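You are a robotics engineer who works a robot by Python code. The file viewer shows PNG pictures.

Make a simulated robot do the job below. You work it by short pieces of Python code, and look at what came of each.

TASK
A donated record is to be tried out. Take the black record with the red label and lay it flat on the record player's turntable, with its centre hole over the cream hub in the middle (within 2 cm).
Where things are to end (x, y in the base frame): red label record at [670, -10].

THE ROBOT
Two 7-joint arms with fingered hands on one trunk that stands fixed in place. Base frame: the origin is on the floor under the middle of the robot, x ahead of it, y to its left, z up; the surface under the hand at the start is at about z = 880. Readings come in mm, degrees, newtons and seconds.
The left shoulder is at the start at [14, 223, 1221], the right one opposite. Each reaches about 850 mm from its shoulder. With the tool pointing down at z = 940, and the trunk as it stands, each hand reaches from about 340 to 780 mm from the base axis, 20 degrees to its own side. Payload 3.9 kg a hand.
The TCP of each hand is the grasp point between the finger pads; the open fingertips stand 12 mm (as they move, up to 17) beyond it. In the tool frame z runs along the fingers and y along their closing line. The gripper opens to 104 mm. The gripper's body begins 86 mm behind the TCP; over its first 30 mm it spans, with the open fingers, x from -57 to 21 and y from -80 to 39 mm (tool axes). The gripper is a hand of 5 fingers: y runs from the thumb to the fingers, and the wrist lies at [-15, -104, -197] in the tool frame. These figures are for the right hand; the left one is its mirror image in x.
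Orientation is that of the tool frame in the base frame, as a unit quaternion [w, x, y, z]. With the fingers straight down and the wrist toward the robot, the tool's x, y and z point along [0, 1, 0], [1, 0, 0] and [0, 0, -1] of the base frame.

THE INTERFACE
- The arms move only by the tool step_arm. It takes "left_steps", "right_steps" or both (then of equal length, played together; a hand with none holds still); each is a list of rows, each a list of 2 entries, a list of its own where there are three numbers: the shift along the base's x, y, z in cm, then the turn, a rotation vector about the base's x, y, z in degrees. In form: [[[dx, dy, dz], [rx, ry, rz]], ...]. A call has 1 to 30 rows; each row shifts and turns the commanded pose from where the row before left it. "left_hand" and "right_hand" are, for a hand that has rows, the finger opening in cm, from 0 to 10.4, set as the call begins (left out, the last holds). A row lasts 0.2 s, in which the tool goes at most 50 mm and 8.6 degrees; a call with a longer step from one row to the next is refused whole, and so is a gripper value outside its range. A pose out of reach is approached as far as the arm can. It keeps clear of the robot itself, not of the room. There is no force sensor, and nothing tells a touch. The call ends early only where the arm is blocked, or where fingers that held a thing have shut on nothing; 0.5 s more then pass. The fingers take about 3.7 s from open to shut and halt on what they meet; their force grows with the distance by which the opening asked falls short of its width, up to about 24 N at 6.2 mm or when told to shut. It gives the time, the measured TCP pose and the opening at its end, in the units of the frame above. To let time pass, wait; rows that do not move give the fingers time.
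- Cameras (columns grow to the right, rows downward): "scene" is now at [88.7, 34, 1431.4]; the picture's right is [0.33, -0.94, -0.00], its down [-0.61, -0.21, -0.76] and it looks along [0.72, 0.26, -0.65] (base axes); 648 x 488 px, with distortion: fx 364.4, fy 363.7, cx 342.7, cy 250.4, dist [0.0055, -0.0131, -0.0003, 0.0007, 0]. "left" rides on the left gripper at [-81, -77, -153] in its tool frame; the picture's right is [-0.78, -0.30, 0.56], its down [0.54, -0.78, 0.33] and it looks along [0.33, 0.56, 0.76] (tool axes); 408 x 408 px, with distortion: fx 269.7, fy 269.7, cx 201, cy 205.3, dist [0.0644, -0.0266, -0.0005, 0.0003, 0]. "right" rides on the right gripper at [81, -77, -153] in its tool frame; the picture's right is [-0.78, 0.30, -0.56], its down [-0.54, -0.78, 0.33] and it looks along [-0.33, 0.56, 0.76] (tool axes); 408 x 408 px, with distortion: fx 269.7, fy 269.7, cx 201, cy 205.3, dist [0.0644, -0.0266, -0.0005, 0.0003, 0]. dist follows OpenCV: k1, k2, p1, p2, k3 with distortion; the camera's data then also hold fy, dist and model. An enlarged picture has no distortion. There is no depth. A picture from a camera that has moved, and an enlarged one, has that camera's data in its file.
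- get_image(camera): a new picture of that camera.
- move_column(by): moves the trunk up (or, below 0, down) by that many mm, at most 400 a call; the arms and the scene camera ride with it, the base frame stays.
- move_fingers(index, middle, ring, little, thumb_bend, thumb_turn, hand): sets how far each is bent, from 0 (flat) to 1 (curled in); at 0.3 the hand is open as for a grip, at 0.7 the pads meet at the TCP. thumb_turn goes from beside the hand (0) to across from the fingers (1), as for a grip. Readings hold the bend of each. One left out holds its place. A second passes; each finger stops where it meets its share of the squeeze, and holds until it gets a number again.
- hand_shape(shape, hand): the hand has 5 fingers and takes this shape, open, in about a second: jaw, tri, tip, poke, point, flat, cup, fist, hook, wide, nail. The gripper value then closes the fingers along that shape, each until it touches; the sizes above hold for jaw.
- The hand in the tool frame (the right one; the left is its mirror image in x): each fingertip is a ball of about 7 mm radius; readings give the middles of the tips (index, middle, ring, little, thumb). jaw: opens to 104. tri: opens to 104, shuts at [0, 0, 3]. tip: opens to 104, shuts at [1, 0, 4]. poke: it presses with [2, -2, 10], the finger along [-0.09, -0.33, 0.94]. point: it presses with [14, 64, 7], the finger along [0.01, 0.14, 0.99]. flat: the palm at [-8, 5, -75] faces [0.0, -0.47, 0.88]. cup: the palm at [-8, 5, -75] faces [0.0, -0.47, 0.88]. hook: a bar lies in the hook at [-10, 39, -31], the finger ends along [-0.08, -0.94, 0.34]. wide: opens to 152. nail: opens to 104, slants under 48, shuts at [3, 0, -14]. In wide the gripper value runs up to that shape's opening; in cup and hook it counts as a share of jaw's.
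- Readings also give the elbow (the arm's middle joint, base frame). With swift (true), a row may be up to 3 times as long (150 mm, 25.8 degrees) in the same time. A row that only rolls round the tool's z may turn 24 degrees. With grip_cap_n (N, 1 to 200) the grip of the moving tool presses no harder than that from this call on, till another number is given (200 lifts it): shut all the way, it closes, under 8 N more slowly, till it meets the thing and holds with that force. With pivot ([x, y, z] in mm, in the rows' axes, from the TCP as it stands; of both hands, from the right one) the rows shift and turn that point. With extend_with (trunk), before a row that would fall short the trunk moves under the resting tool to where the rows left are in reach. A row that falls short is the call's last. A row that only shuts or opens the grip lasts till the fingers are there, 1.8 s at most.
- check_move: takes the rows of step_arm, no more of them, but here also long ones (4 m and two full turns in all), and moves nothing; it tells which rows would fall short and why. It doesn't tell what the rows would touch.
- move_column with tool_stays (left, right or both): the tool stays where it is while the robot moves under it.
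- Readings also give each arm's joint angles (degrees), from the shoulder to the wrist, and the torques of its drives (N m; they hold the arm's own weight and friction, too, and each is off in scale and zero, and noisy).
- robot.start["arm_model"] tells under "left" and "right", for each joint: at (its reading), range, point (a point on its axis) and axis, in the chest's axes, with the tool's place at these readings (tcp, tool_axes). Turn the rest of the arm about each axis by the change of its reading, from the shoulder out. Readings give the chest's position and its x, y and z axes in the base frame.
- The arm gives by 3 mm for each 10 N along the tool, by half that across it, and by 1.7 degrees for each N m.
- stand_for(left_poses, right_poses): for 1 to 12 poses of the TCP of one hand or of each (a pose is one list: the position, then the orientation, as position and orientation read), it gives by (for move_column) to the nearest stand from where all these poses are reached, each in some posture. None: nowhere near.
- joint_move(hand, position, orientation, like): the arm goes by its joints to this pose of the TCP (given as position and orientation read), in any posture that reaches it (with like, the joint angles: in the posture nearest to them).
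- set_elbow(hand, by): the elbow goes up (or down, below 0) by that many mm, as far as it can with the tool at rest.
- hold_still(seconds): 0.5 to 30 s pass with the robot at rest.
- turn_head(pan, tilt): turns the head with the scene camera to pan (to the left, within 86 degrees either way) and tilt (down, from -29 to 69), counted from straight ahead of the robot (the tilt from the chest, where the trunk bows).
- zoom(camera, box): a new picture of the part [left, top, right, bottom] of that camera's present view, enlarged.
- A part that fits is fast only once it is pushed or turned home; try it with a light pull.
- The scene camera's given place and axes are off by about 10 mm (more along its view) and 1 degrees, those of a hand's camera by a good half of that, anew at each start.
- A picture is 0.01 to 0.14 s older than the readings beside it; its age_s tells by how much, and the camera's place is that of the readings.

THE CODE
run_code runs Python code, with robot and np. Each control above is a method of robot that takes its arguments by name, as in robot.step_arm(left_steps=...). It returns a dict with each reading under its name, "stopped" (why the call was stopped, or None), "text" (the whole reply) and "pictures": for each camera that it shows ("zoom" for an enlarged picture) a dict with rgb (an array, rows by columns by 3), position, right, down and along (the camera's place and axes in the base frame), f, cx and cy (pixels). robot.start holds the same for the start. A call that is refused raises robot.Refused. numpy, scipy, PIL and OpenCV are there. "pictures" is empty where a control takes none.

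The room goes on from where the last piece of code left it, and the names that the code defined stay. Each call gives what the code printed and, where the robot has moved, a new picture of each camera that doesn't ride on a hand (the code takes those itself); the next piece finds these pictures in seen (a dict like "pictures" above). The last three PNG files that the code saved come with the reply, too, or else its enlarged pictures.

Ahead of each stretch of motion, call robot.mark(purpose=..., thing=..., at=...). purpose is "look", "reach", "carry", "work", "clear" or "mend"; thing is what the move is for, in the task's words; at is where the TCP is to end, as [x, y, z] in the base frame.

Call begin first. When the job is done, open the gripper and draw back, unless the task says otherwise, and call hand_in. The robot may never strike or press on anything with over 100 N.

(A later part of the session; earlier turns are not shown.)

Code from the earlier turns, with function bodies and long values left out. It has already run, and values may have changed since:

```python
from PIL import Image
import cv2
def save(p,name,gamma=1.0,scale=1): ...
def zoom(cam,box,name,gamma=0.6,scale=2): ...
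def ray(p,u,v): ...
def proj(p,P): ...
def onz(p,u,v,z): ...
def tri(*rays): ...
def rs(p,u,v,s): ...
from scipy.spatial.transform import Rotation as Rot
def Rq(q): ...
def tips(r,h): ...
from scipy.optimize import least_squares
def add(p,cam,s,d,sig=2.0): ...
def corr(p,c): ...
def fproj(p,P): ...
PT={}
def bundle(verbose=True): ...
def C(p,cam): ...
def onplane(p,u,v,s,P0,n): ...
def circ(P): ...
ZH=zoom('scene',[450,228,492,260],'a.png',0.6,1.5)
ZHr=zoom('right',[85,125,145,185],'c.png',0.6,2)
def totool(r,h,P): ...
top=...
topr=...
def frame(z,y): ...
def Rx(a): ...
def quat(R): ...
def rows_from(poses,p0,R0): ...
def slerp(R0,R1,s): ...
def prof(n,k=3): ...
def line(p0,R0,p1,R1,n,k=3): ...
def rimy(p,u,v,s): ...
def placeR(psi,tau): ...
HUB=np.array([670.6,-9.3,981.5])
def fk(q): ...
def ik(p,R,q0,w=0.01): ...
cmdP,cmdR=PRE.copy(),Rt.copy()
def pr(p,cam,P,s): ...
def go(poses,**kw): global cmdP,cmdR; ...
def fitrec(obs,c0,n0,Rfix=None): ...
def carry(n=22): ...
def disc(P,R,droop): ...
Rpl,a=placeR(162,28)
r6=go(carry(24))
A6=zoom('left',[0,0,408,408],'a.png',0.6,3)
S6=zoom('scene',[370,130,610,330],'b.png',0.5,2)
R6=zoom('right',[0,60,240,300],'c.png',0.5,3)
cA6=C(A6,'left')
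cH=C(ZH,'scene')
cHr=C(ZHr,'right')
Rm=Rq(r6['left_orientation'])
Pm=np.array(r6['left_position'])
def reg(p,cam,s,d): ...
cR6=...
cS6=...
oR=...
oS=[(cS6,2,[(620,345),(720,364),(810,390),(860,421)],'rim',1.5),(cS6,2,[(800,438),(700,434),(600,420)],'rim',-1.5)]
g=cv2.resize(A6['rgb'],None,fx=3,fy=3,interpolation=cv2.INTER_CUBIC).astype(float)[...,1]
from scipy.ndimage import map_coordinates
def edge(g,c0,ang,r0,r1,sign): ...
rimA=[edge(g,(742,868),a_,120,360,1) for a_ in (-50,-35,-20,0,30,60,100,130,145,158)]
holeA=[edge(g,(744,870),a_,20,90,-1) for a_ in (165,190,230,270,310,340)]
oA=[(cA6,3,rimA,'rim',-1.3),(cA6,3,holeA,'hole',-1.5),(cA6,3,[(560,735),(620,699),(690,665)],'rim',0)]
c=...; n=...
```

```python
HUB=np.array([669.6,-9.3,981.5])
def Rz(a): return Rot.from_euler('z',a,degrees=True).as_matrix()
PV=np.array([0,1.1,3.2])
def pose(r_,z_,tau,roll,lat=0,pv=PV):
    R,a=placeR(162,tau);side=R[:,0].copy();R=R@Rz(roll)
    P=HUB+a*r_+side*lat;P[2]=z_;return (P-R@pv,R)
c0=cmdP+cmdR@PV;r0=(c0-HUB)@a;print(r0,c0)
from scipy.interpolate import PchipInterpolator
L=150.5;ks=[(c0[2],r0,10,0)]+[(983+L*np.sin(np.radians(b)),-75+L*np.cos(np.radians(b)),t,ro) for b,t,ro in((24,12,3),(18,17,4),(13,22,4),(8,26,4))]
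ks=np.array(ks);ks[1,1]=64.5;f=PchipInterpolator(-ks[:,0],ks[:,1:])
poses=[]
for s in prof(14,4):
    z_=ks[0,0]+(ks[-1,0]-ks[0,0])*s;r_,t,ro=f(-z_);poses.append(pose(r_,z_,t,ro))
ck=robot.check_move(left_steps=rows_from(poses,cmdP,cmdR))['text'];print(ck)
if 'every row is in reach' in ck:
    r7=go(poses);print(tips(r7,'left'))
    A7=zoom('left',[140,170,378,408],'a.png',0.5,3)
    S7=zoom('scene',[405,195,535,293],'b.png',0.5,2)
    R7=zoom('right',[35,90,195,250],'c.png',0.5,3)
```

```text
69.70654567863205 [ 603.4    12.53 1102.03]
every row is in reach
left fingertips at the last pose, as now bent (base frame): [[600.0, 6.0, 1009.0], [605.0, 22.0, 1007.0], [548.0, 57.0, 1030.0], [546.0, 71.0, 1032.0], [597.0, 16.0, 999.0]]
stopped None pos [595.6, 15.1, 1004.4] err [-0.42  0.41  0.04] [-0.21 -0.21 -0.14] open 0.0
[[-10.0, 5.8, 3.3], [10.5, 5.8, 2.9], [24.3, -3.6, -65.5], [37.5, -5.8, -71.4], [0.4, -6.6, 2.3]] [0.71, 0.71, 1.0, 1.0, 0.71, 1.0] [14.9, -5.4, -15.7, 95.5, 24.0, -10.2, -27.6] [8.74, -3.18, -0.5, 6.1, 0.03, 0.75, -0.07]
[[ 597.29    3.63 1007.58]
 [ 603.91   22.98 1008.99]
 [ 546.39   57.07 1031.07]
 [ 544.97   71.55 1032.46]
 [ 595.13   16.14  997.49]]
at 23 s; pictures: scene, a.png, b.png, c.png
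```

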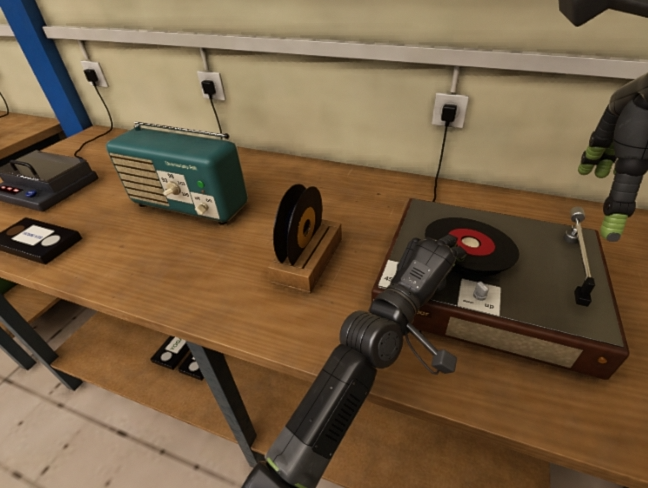

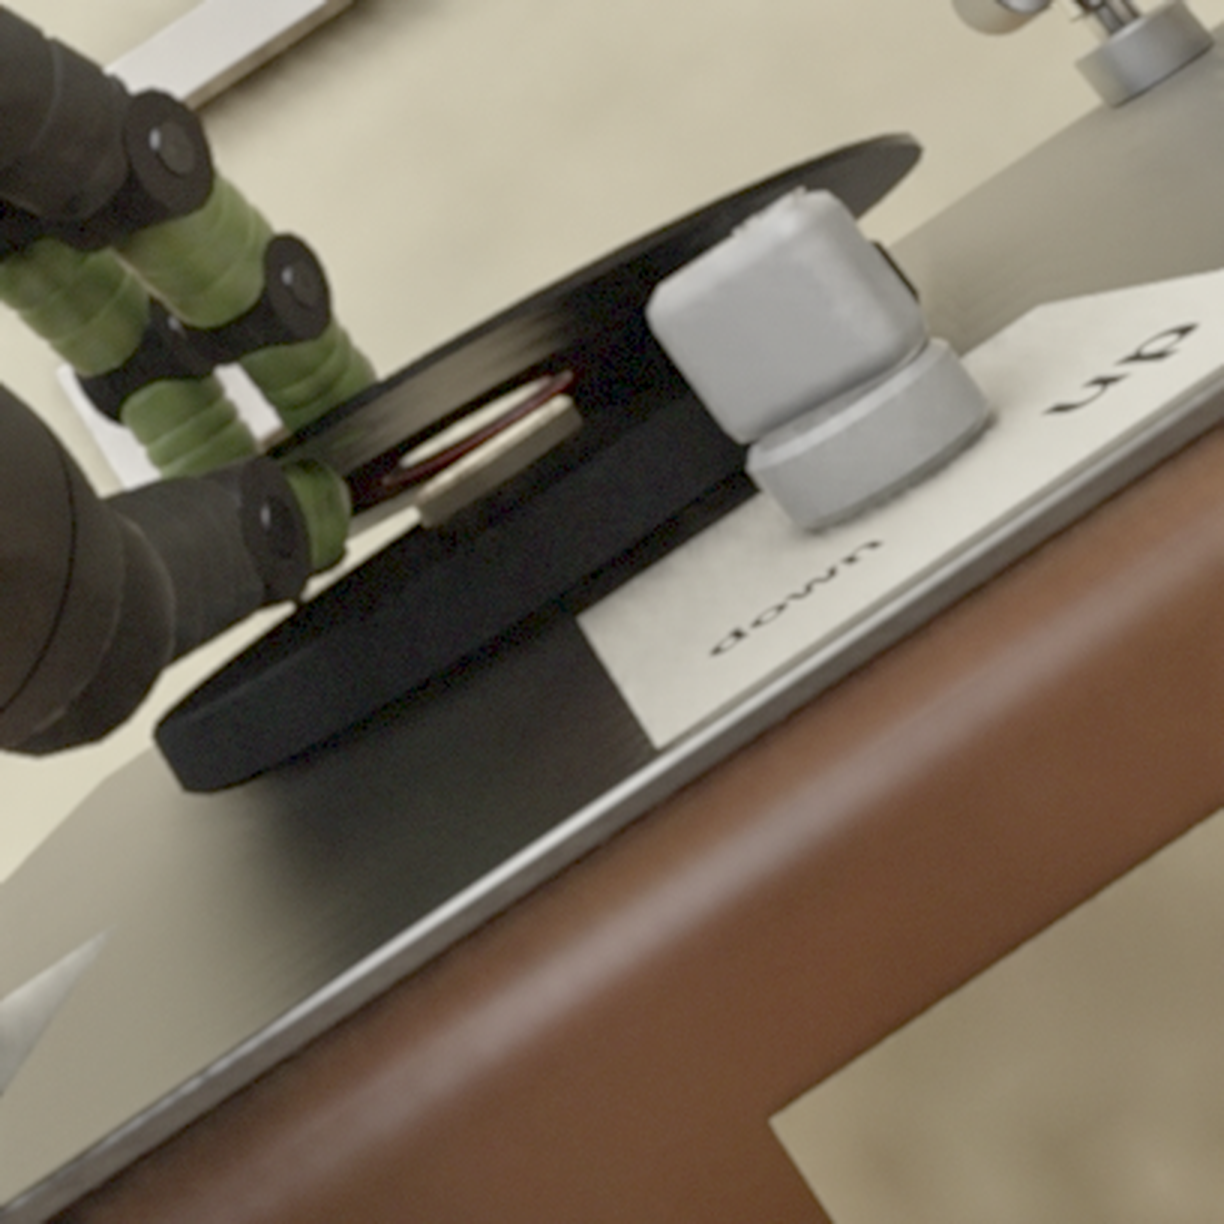

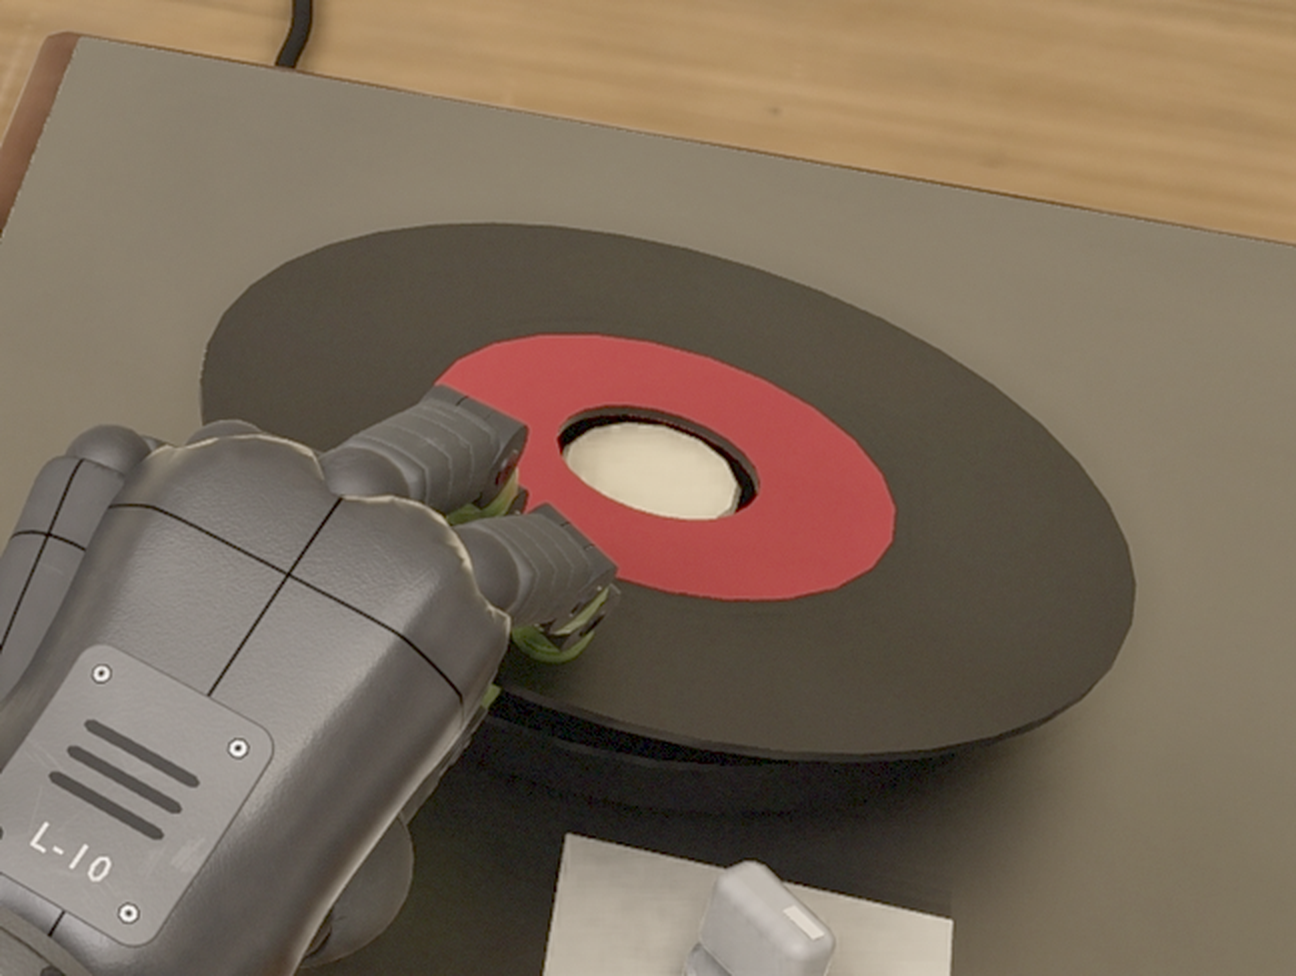

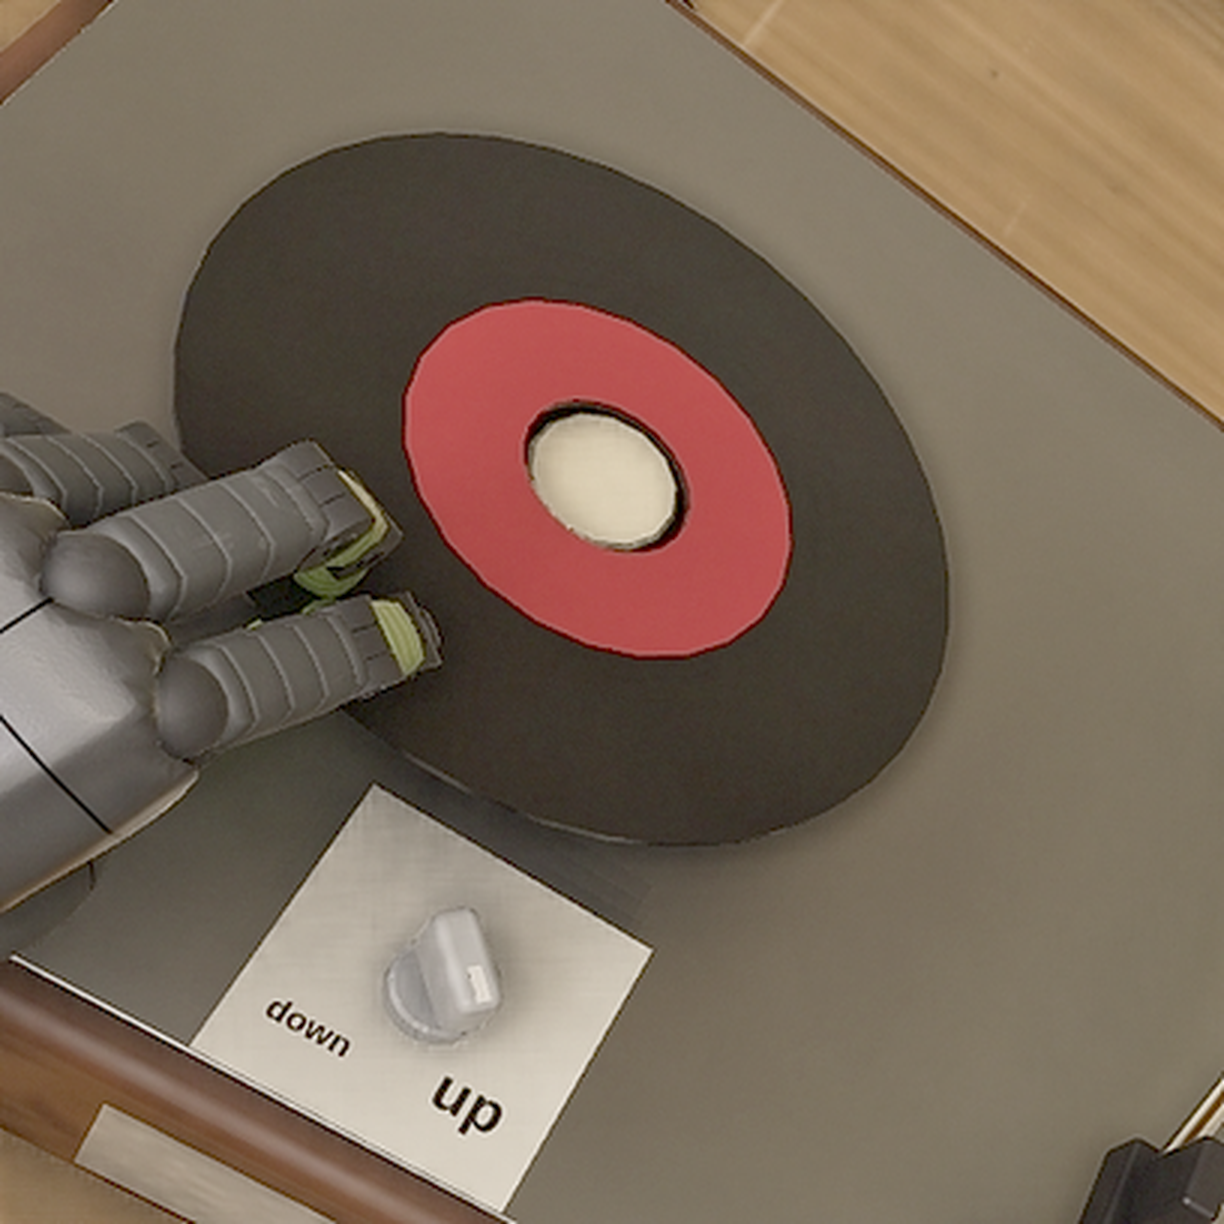

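```python
cR7=reg(R7,'right',3,{'lab tl':(374,784),'lab tr':(653,950),'lab bl':(191,1045),'lab br':(505,1214),'grill tl':(104,1105),'hub':(605,479)})
cS7=reg(S7,'scene',2,{'lab tl':(567,834),'lab tr':(952,919),'deck fl':(79,39)})
print(pr(S7,'scene',PT['hub'],2),(proj(cS7,PT['hub'])+.5)*2-.5,(proj(cR7,PT['hub'])+.5)*3-.5)
Zn=np.array([0,0,1.])
print('hub R',circ(np.array([onplane(cR7,u,v,3,[0,0,987.3],Zn) for u,v in[(578,413),(608,415),(640,428),(665,451),(678,479),(676,508),(662,530),(550,424),(532,446)]])[:,:2]))
print('hub S',circ(np.array([onplane(cS7,u,v,2,[0,0,987.3],Zn) for u,v in[(565,448),(586,430),(622,421),(659,424),(694,435),(722,455),(740,483)]])[:,:2]))
c,n=fitrec([(cR7,3,[(174,380),(205,255),(290,168),(440,132),(600,161),(740,240),(860,365),(935,510),(947,620),(905,745),(810,821)],'rim',1.5),(cR7,3,[(526,450),(545,411),(585,400),(640,417),(678,458),(689,500),(672,537),(635,551),(585,537),(542,499)],'hole',1.5),
(cS7,2,[(201,385),(240,295),(340,241),(500,222),(700,251),(900,329),(1050,438),(1135,580),(1095,680)],'rim',1.5),(cS7,2,[(557,442),(580,412),(630,404),(700,421),(750,458),(759,487),(735,513),(690,520),(625,505),(575,473)],'hole',1.5)],[668,-9,993],[0.14,-0.04,0.99])
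side=np.array([-a[1],a[0],0])*-1
print('offset radial',(c-HUB)@a,'lat',(c-HUB)@side,side,'n',n@a,n@side)
for P in tips(r7,'left')[[0,1,4]]:
    d=P-c;print('   off plane',round(d@n,1),'radial',np.linalg.norm(d-n*(d@n)).round(1),'from hub',((P-HUB)@a).round(1))
cA7=C(A7,'left')
print((proj(cA7,[PT['hub'],PT['lab tl'],PT['lab bl'],PT['lab tr'],tips(r7,'left')[4]])+.5)*3-.5)
```

```text
reg right [-0.27 -0.53  2.11  0.12  0.22 -0.06] 2.8
reg scene [ 0.07  0.52 -1.09  0.09 -0.01  0.12] 1.1
[[646.73 478.48]] [[644.98 478.87]] [[602.19 479.9 ]]
hub R (array([670.56,  -9.17]), np.float64(16.41412064231998), np.float64(0.23501510640289294))
hub S (array([671.02,  -9.56]), np.float64(16.688533013630302), np.float64(0.0987931050962298))
centre [665.97  -9.56 993.38] normal [11.3 -7.4 99.1] R 87.0 rms 0.36
offset radial 3.366316801770236 lat -1.3719071852551838 [ 0.31  0.95 -0.  ] n -0.13027587696028495 -0.03557192730188659
   off plane 5.3 radial 71.2 from hub 72.8
   off plane 6.1 radial 71.5 from hub 72.5
   off plane -5.8 radial 75.3 from hub 78.7
[[ 477.82  455.24]
 [ 564.77  625.11]
 [ 631.68  752.21]
 [1028.29  308.84]
 [ 278.52  512.67]]
at 23 s; pictures: none, as the robot has not moved
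```

```python
TB=np.array([0.4,-6.6,2.3])
b0=cmdP+cmdR@TB;rb,lb=(b0-HUB)@a,(b0-HUB)@side;print(b0,rb,lb)
poses=[]
for s in prof(6,1):
    u=min(1,s/0.6)
    poses.append(pose(rb-4.0*u+1.6*s,b0[2]+(990.5-b0[2])*s**1.5,26+10*s,4-2*s,lb+1.6*u,TB))
r8=go(poses);print(tips(r8,'left'))
A8=zoom('left',[140,170,378,408],'a.png',0.4,3)
S8=zoom('scene',[405,195,535,293],'b.png',0.5,2)
R8=zoom('right',[35,90,195,250],'c.png',0.5,3)
```

```text
[595.52  15.76 997.46] 78.19926268177036 0.9361504679337005
stopped None pos [600.0, 15.8, 999.6] err [-0.01  0.48  2.42] [-0.27 -1.18 -0.16] open 0.0
[[-10.0, 5.8, 3.3], [9.5, 5.7, 2.5], [24.3, -3.6, -65.5], [37.5, -5.8, -71.4], [0.4, -9.0, 3.0]] [0.7, 0.7, 1.0, 1.0, 0.7, 1.0] [16.7, -8.8, -13.5, 98.0, 9.9, -24.0, -15.1] [6.38, -3.43, -0.5, 4.04, -0.23, -0.5, -0.1]
[[ 602.35    4.29 1002.17]
 [ 608.11   22.91 1003.14]
 [ 554.99   56.19 1034.76]
 [ 553.58   70.61 1036.73]
 [ 597.7    17.32  990.51]]
at 25 s; pictures: scene, a.png, b.png, c.png
```

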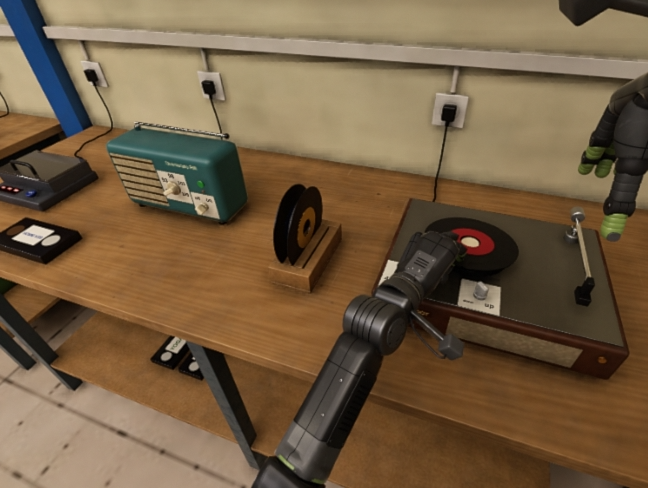

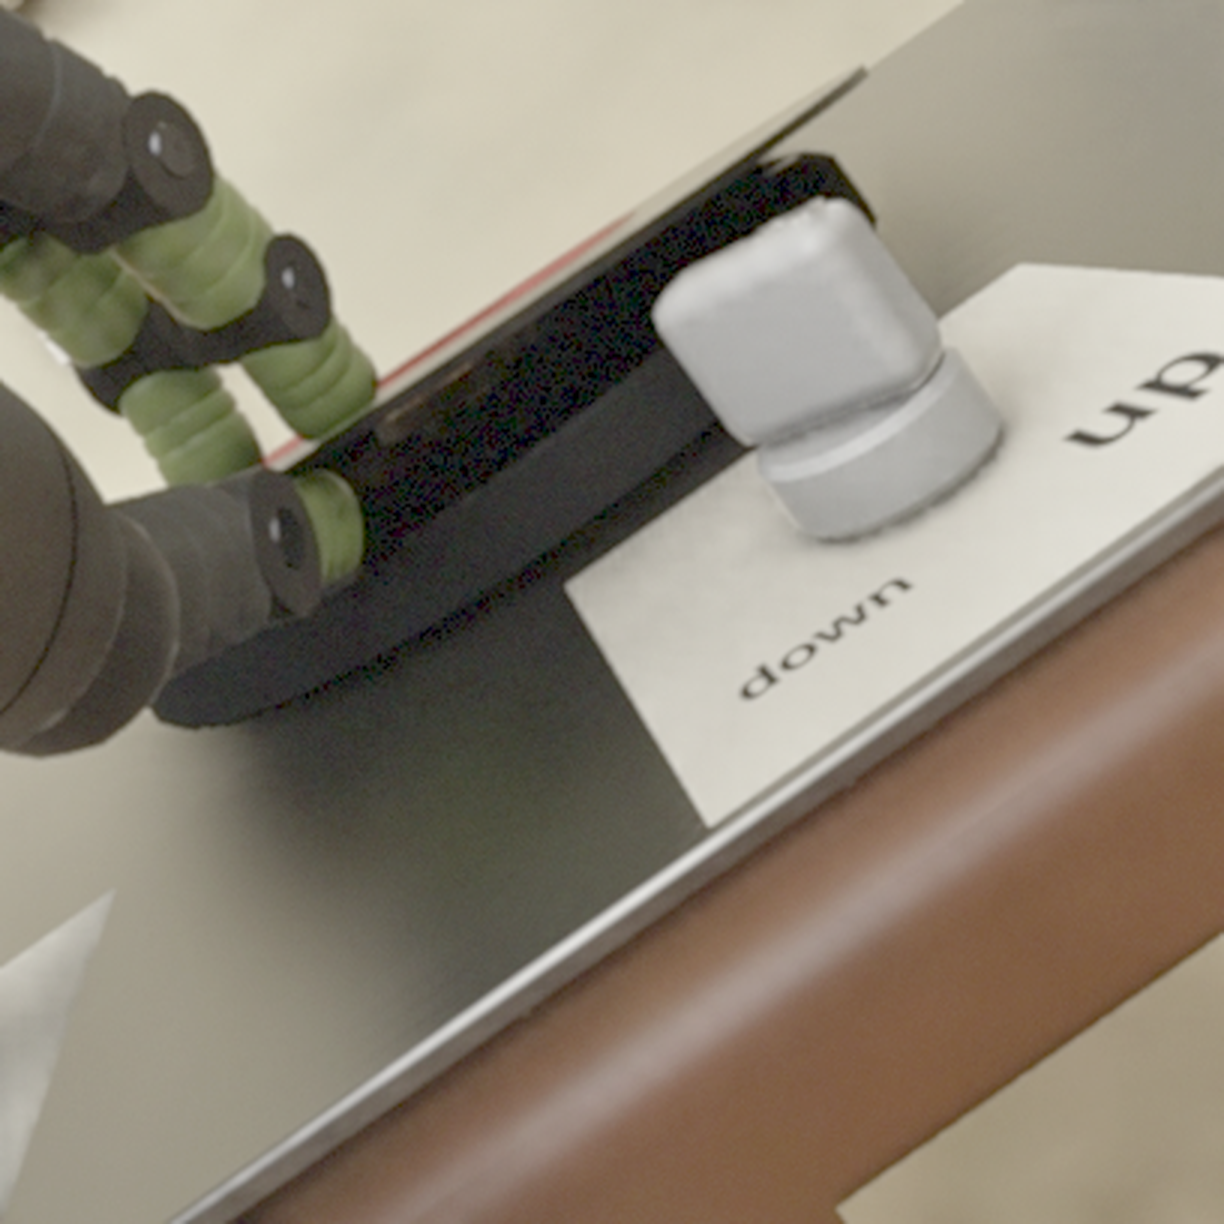

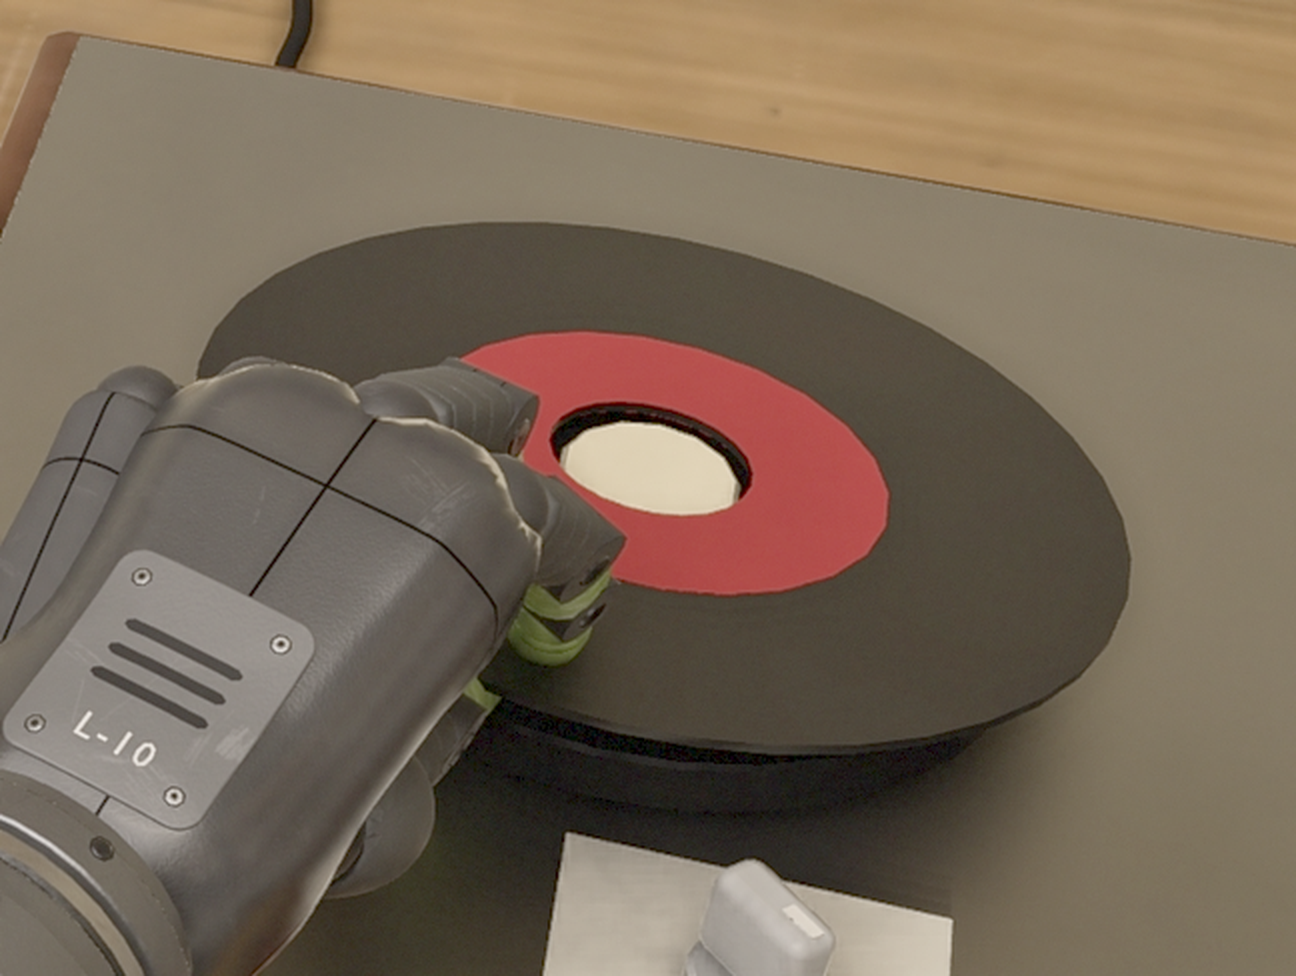

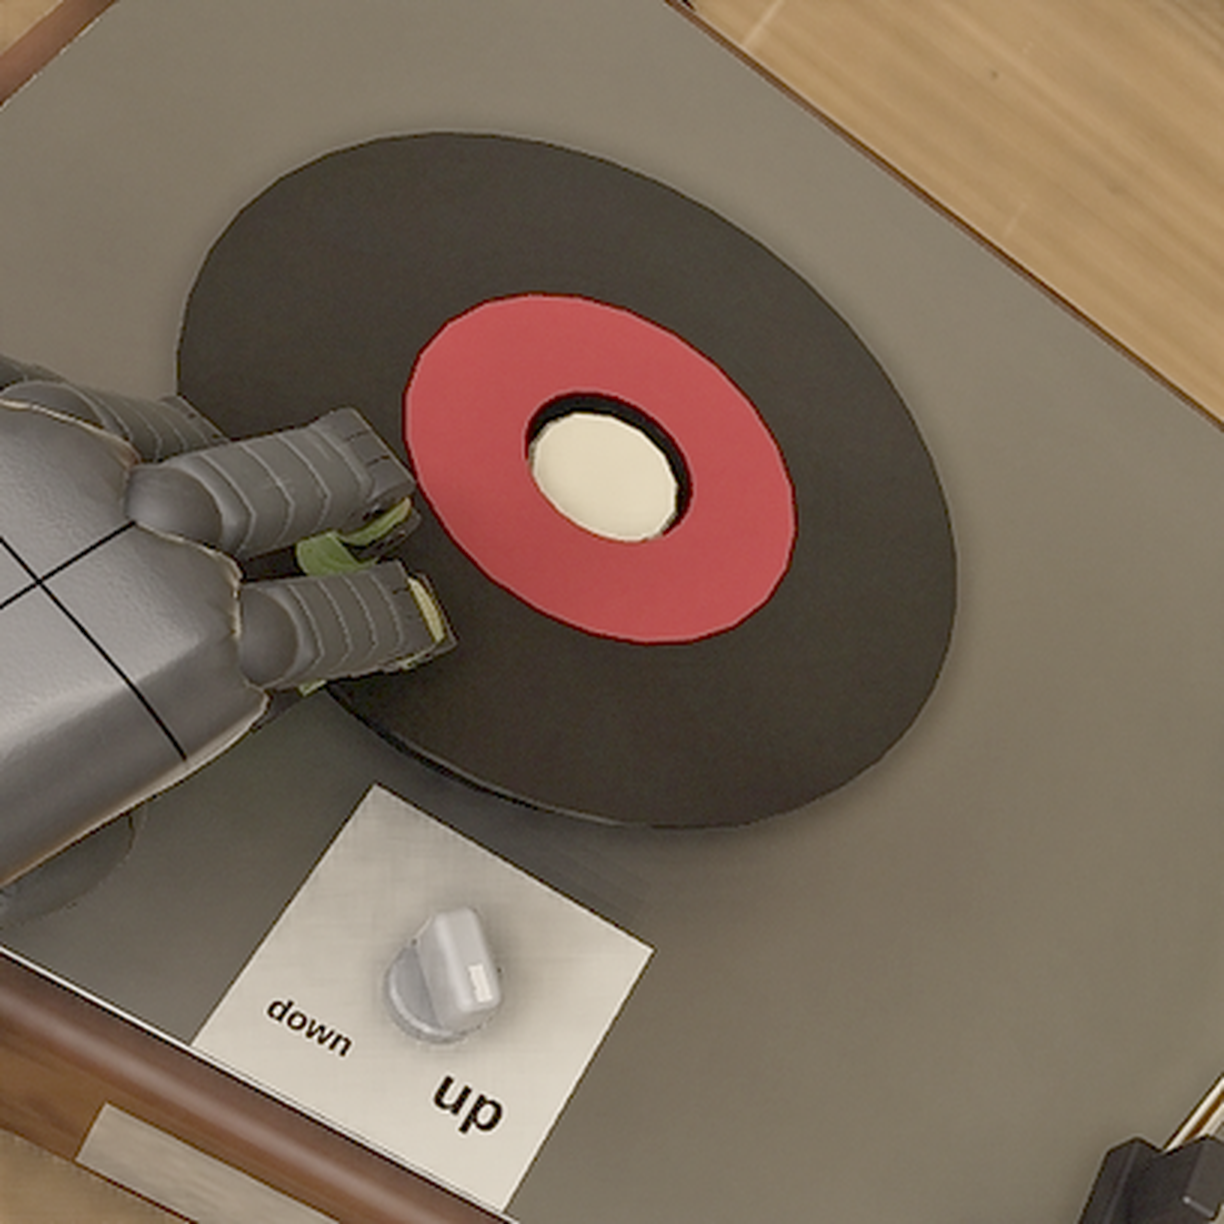

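```python
cR8=reg(R8,'right',3,{'lab tl':(375,784),'lab tr':(654,950),'lab bl':(192,1045),'lab br':(506,1214),'grill tl':(105,1105),'hub':(604,478)})
cS8=reg(S8,'scene',2,{'lab tl':(567,833),'lab tr':(952,918),'deck fl':(79,39)})
c,n=fitrec([(cR8,3,[(177,375),(210,250),(295,166),(440,131),(600,159),(750,238),(870,355),(940,490),(957,600),(915,725),(820,803)],'rim',1.5),(cR8,3,[(527,440),(548,402),(590,393),(645,410),(682,450),(692,492),(674,528),(635,542),(585,530),(542,492)],'hole',1.5),
(cS8,2,[(198,370),(240,295),(340,241),(500,221),(700,245),(900,320),(1050,432),(1130,570),(1085,672)],'rim',1.5),(cS8,2,[(550,440),(574,410),(625,401),(695,418),(742,454),(751,483),(727,509),(683,516),(618,501),(568,471)],'hole',1.5)],[668,-9,993],[0.1,-0.04,0.99])
print('offset radial',(c-HUB)@a,'lat',(c-HUB)@side,'n',n@a,n@side)
for rr in(-75,-19,19,75): print('underside at',rr,c[2]-1.5-rr*(n@a))
for P in tips(r8,'left')[[0,1,4]]:
    d=P-c;print('   off plane',round(d@n,1),'radial',np.linalg.norm(d-n*(d@n)).round(1),'from hub',((P-HUB)@a).round(1))
acc=np.mean([robot.zoom(camera='left',box=[175,170,320,315])['pictures']['zoom']['rgb'] for i in range(4)],0)
Image.fromarray(np.clip((cv2.GaussianBlur(acc,(0,0),0.7)/70)**0.6*255,0,255).astype(np.uint8)).resize((1224,1224),Image.BICUBIC).save('a.png')
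```

```text
reg right [-0.36 -0.5   1.74  0.12  0.12  0.  ] 1.8
reg scene [ 0.08  0.52 -1.06  0.09 -0.    0.12] 1.0
centre [670.01  -8.89 990.54] normal [ 9.9 -4.5 99.4] R 87.1 rms 0.36
offset radial -0.26638951366858327 lat 0.5131899190385358 n -0.1081599610312615 -0.012448543433600084
underside at -75 980.9238608277876
underside at -19 986.9808186455383
underside at 19 991.0908971647262
underside at 75 997.1478549824769
   off plane 4.3 radial 69.8 from hub 68.2
   off plane 5.0 radial 70.5 from hub 68.4
   off plane -8.4 radial 76.5 from hub 76.6
at 25 s; pictures: a.png
```

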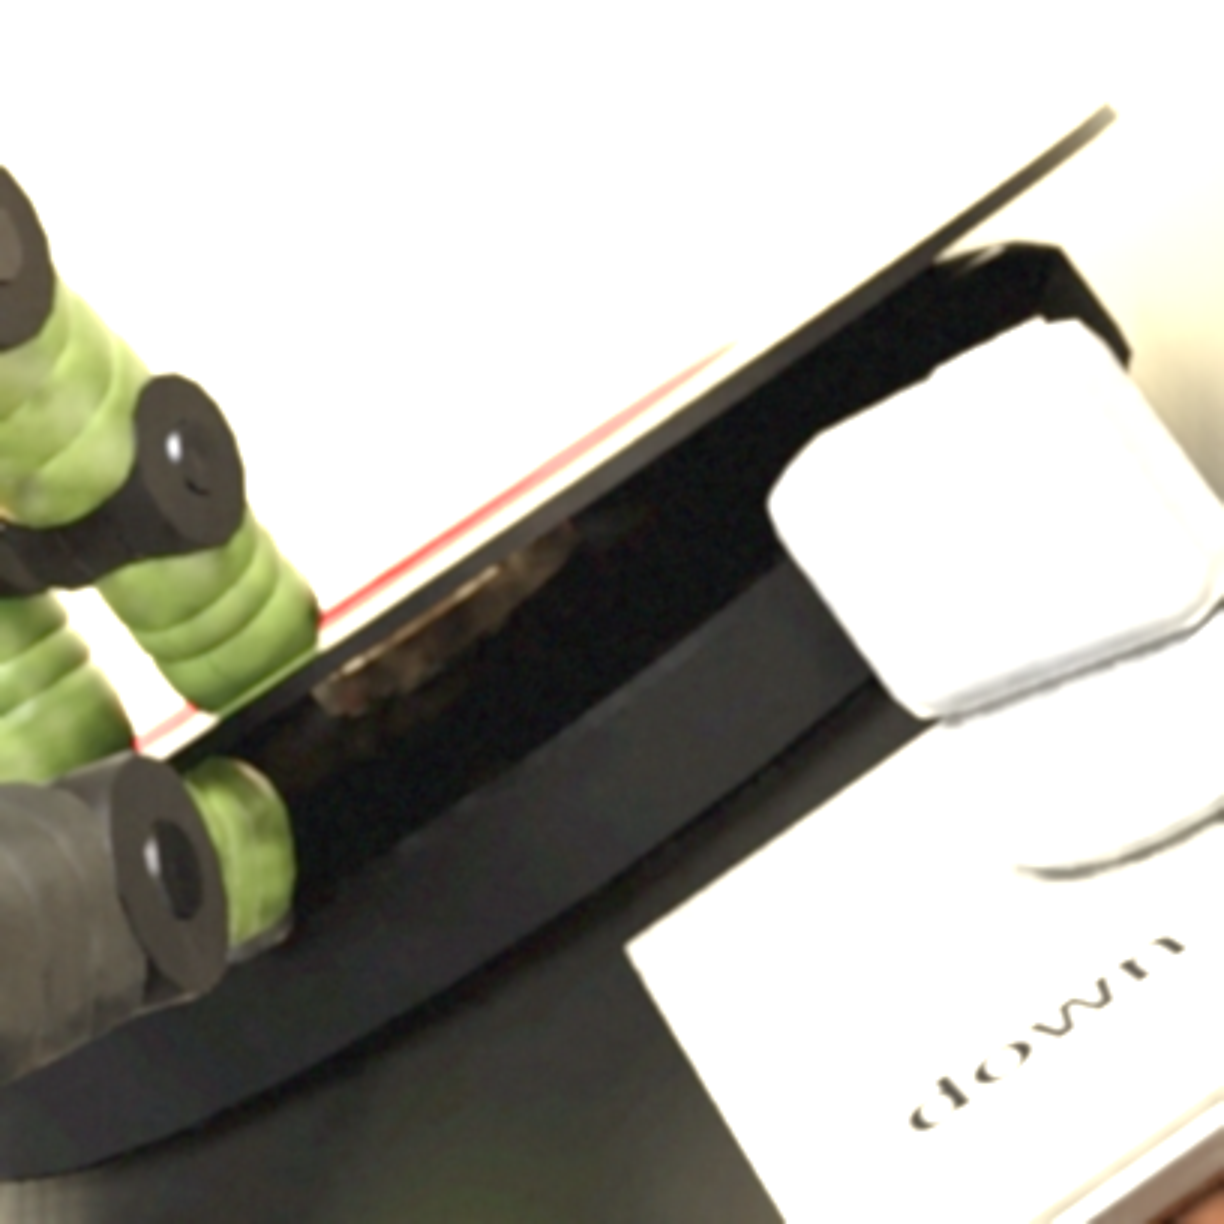

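```python
r9=robot.move_fingers(index=0.28,middle=0.28,hand='left')
print(r9['stopped'],r9['left_position'],np.array(r9['left_position'])-cmdP,r9['left_fingertips'],r9['left_bend'],r9['left_joint torques']);print(tips(r9,'left'))
A9=zoom('left',[140,170,378,408],'a.png',0.4,3)
S9=zoom('scene',[405,195,535,293],'b.png',0.5,2)
R9=zoom('right',[35,90,195,250],'c.png',0.5,3)
```

```text
None [599.1, 15.9, 996.7] [-0.91  0.58 -0.48] [[-17.9, 50.3, 4.8], [7.8, 46.0, 8.0], [24.3, -3.6, -65.5], [36.0, -5.7, -70.0], [0.3, -6.1, 2.6]] [0.34, 0.39, 1.0, 1.0, 0.74, 1.0] [8.54, -5.09, -0.58, 5.98, -0.07, 0.72, -0.09]
[[ 624.47  -13.05 1034.  ]
 [ 633.01   11.35 1029.42]
 [ 554.66   55.9  1033.02]
 [ 553.88   68.52 1034.32]
 [ 597.86   16.85  990.25]]
at 26 s; pictures: scene, a.png, b.png, c.png
```

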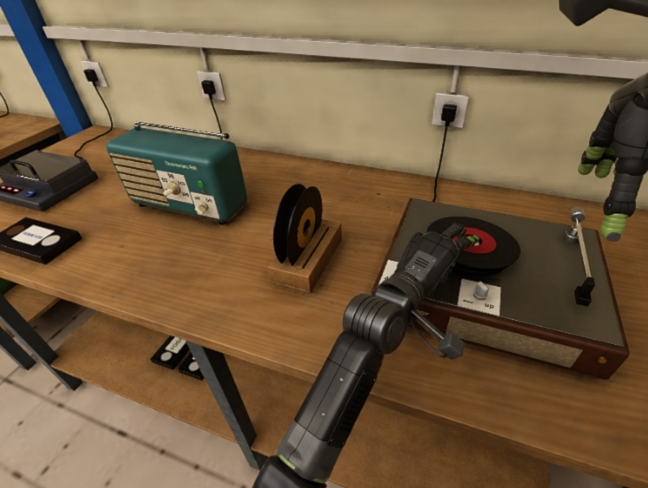

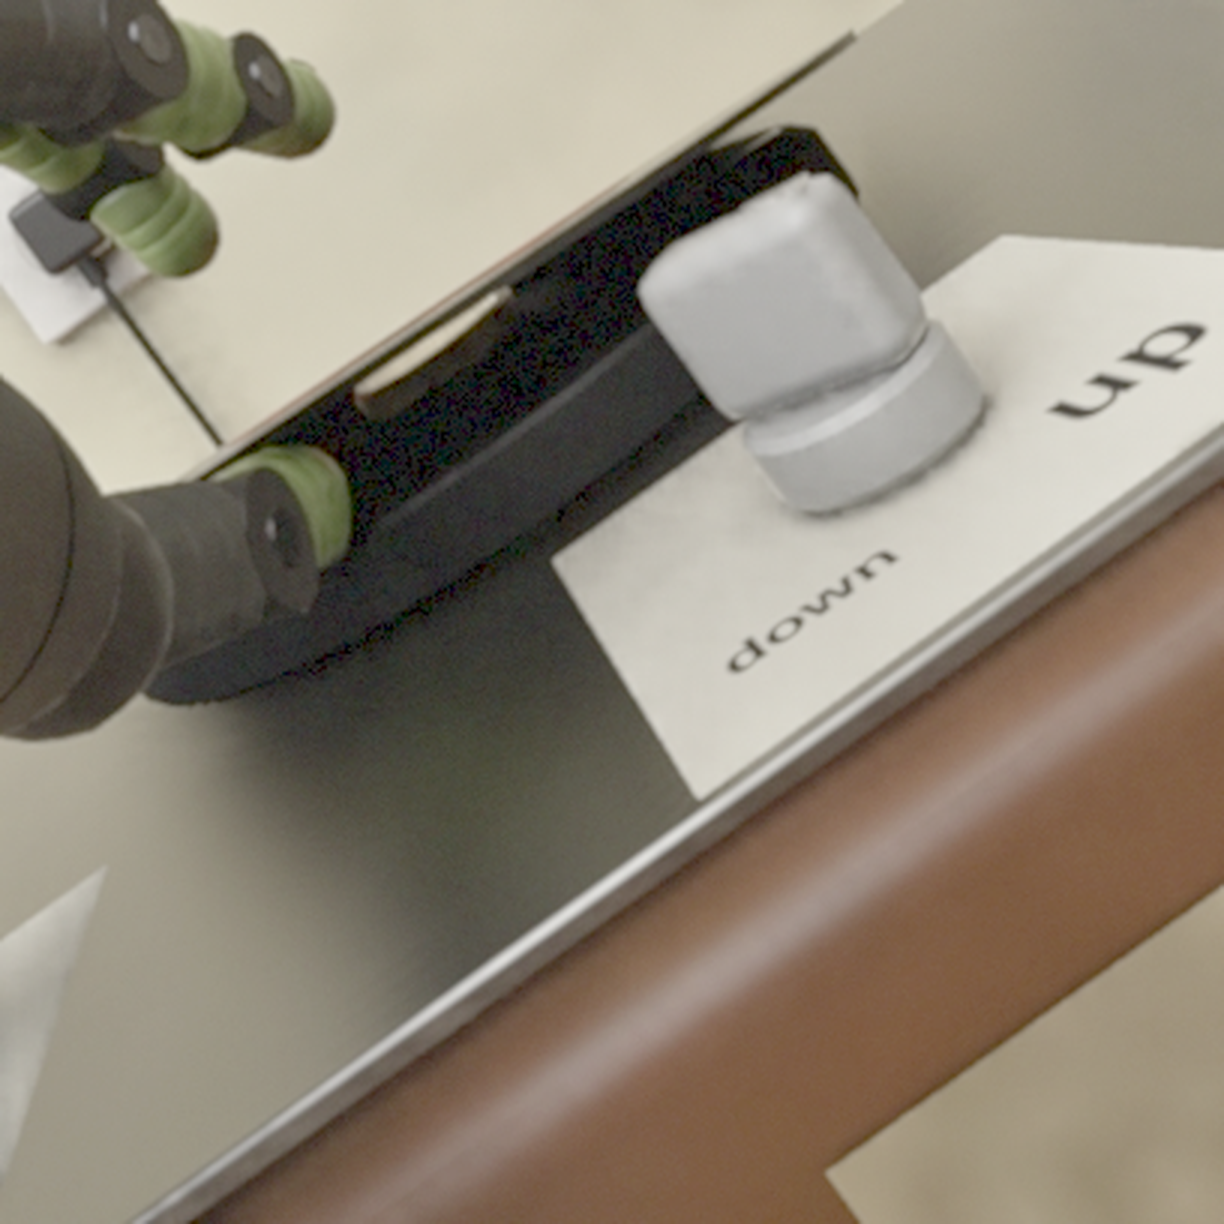

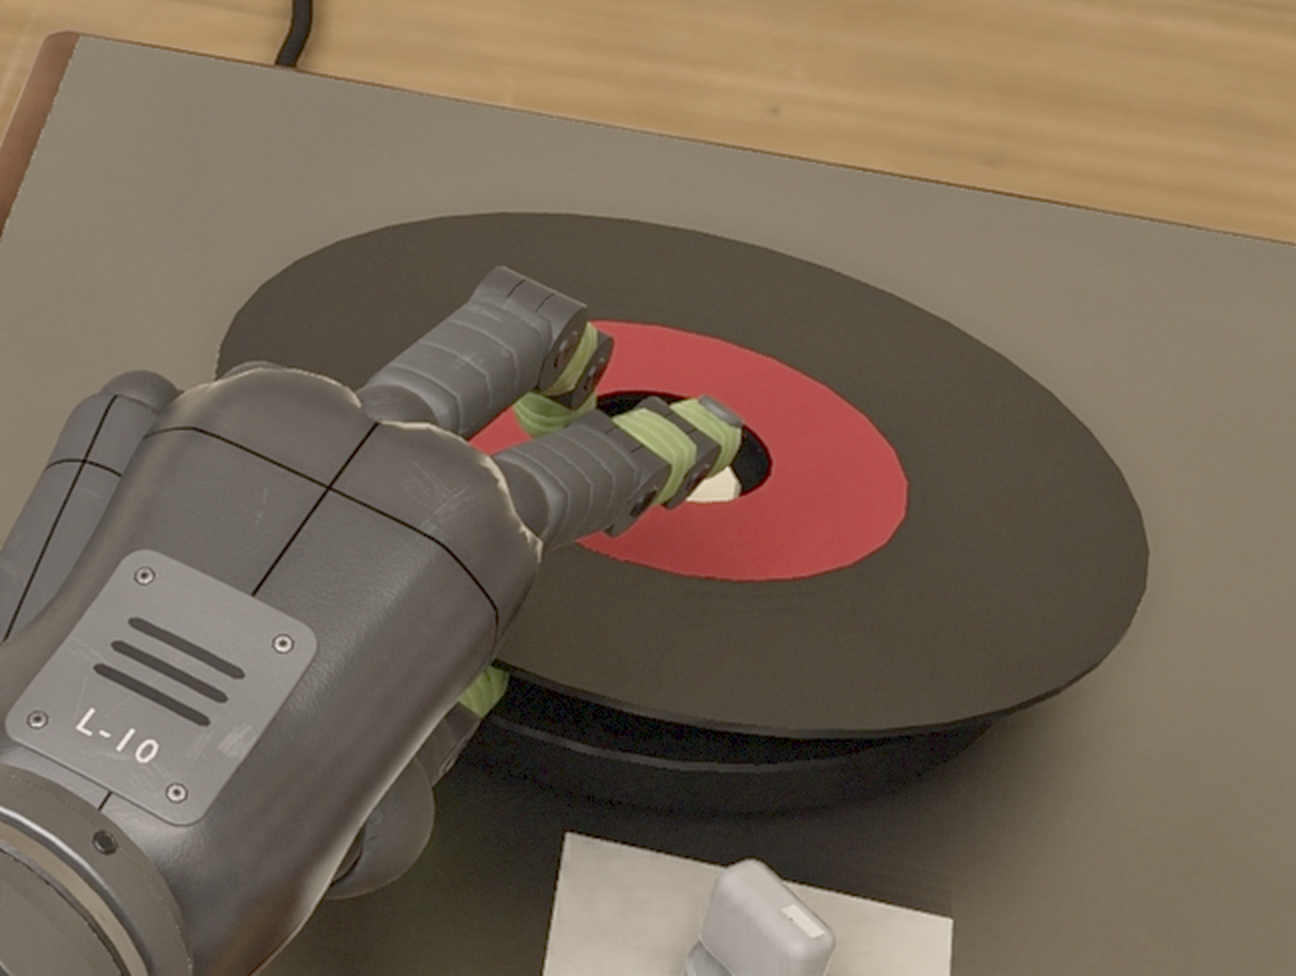

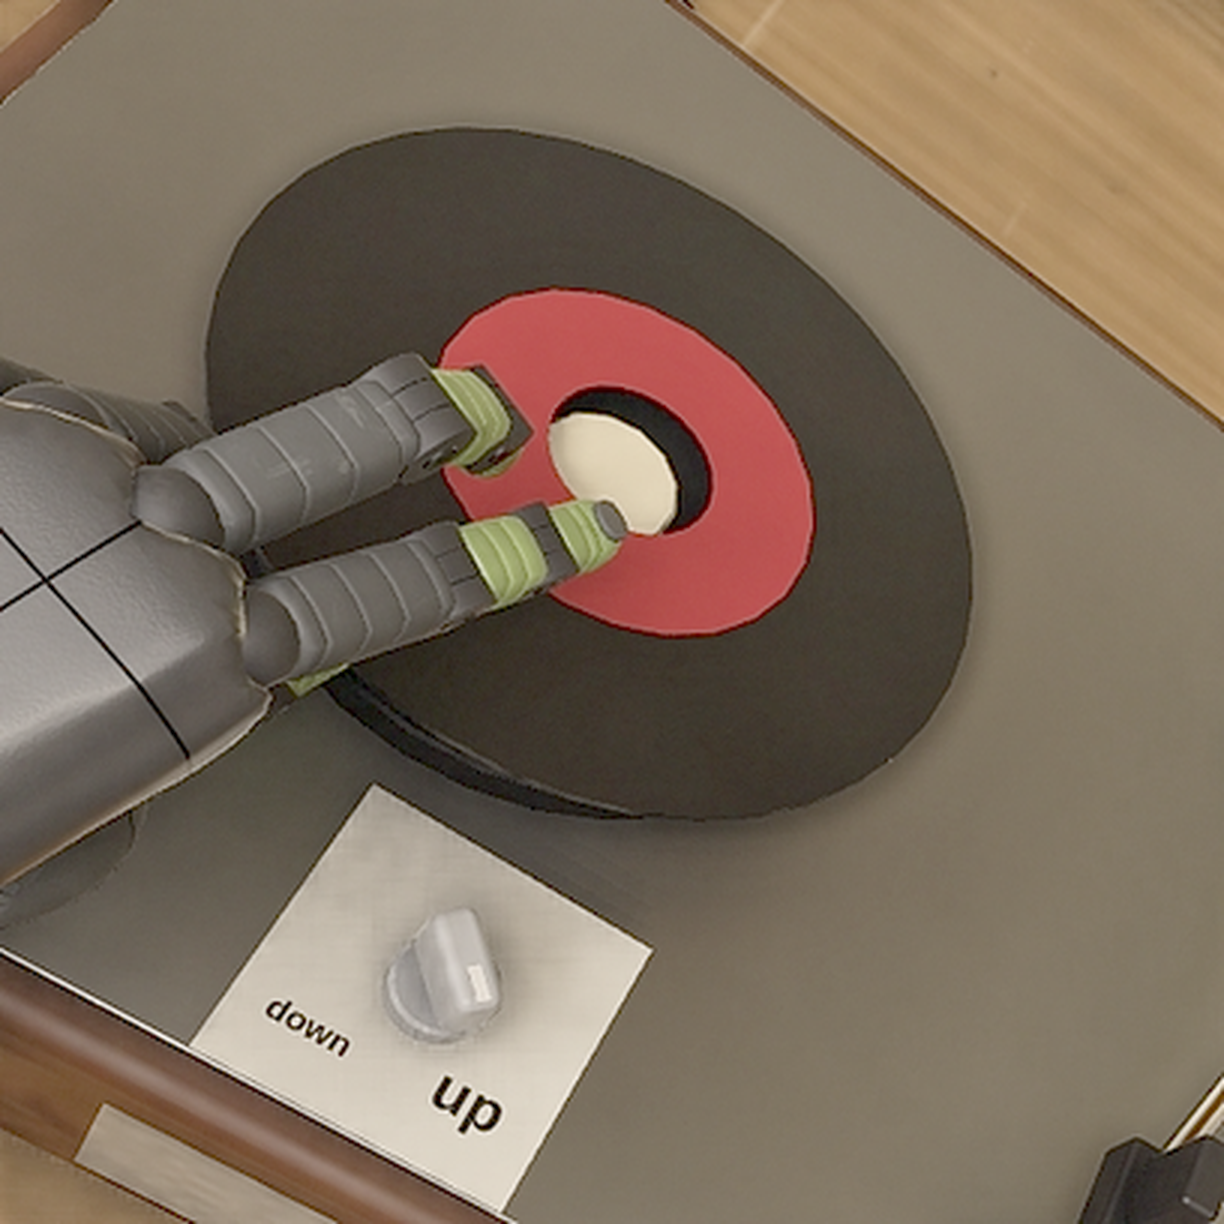

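```python
cR9=reg(R9,'right',3,{'lab tl':(374,784),'lab tr':(653,950),'lab bl':(191,1045),'lab br':(505,1214),'grill tl':(104,1105),'hub':(603,478)})
cS9=reg(S9,'scene',2,{'lab tl':(567,833),'lab tr':(952,918),'deck fl':(79,39)})
c,n=fitrec([(cR9,3,[(206,355),(235,248),(320,163),(470,127),(620,153),(760,228),(880,341),(952,470),(972,590),(930,718),(830,796)],'rim',1.5),(cR9,3,[(549,432),(570,396),(612,387),(665,403),(702,443),(712,484),(694,520),(660,534),(565,487)],'hole',1.5),
(cS9,2,[(217,360),(258,286),(360,232),(520,212),(720,238),(915,313),(1065,420),(1149,555),(1103,657)],'rim',1.5),(cS9,2,[(645,390),(762,441),(772,468),(747,495),(705,503)],'hole',1.5)],[673,-11,992],[0.1,-0.04,0.99])
print('offset radial',(c-HUB)@a,'lat',(c-HUB)@side,'n',n@a,n@side)
for rr in(-75,-19,19,87): print('underside at',rr,c[2]-1.5-rr*(n@a))
for P in tips(r9,'left')[[0,1,4]]:
    d=P-c;print('   off plane',round(d@n,1),'radial',np.linalg.norm(d-n*(d@n)).round(1),'from hub',((P-HUB)@a).round(1),((P-HUB)@side).round(1))
Rm=Rq(r9['left_orientation']);Pm=np.array(r9['left_position'])
print('IP',totool(r9,'left',onplane(C(A9,'left'),283,533,3,Pm+Rm[:,0]*-8,Rm[:,0])))
rr=robot.get_image(camera='left');print(rr['text'])
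```

```text
reg right [-0.32 -0.47  1.5   0.12  0.11  0.  ] 1.7
reg scene [ 0.07  0.59 -1.18  0.1  -0.01  0.13] 1.2
centre [675.28 -11.9  990.17] normal [10.3 -4.5 99.4] R 87.1 rms 0.41
offset radial -6.203902846599213 lat -0.7160363614495213 n -0.11187624028615852 -0.011155069368202953
underside at -75 980.2779057212422
underside at -19 986.5429751772671
underside at 19 990.7942723081411
underside at 87 998.4018566475999
   off plane 38.4 radial 55.1 from hub 41.8 -17.5
   off plane 33.6 radial 52.3 from hub 41.2 8.3
   off plane -9.2 radial 82.1 from hub 76.3 2.7
IP [ -8.   -15.4  -13.05]
taken
at 26 s; pictures: none, as the robot has not moved
```

```python
TB=np.array([0.3,-6.1,2.6])
b0=cmdP+cmdR@TB;rb,lb=(b0-HUB)@a,(b0-HUB)@side;print(b0,rb,lb)
r10=go([pose(rb+3.5*s,b0[2]-0.4*s,36,2,lb+0.7*s,TB) for s in prof(3,1)])
print(tips(r10,'left'),(tips(r10,'left')[4]-HUB)@a)
A10=zoom('left',[140,170,378,408],'a.png',0.4,3)
S10=zoom('scene',[405,195,535,293],'b.png',0.5,2)
R10=zoom('right',[35,90,195,250],'c.png',0.5,3)
```

```text
[598.77  16.26 990.73] 75.2648953297063 2.4187616368805003
stopped None pos [596.2, 18.5, 996.1] err [-0.7   1.44 -0.68] [ 0.1  -0.03  0.04] open 49.7
[[-20.8, 56.4, 3.6], [7.3, 62.1, 2.6], [24.3, -3.6, -65.5], [36.0, -5.7, -70.0], [0.3, -6.1, 2.6]] [0.3, 0.29, 1.0, 1.0, 0.75, 1.0] [16.8, -6.4, -15.5, 98.9, 6.1, -25.4, -8.8] [8.1, -3.57, -0.08, 6.58, 0.06, 0.79, -0.09]
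[[ 623.04  -14.21 1038.95]
 [ 634.6    11.35 1044.99]
 [ 551.76   58.5  1032.42]
 [ 550.98   71.12 1033.72]
 [ 594.96   19.45  989.65]] 79.87254361948112
at 27 s; pictures: scene, a.png, b.png, c.png
```

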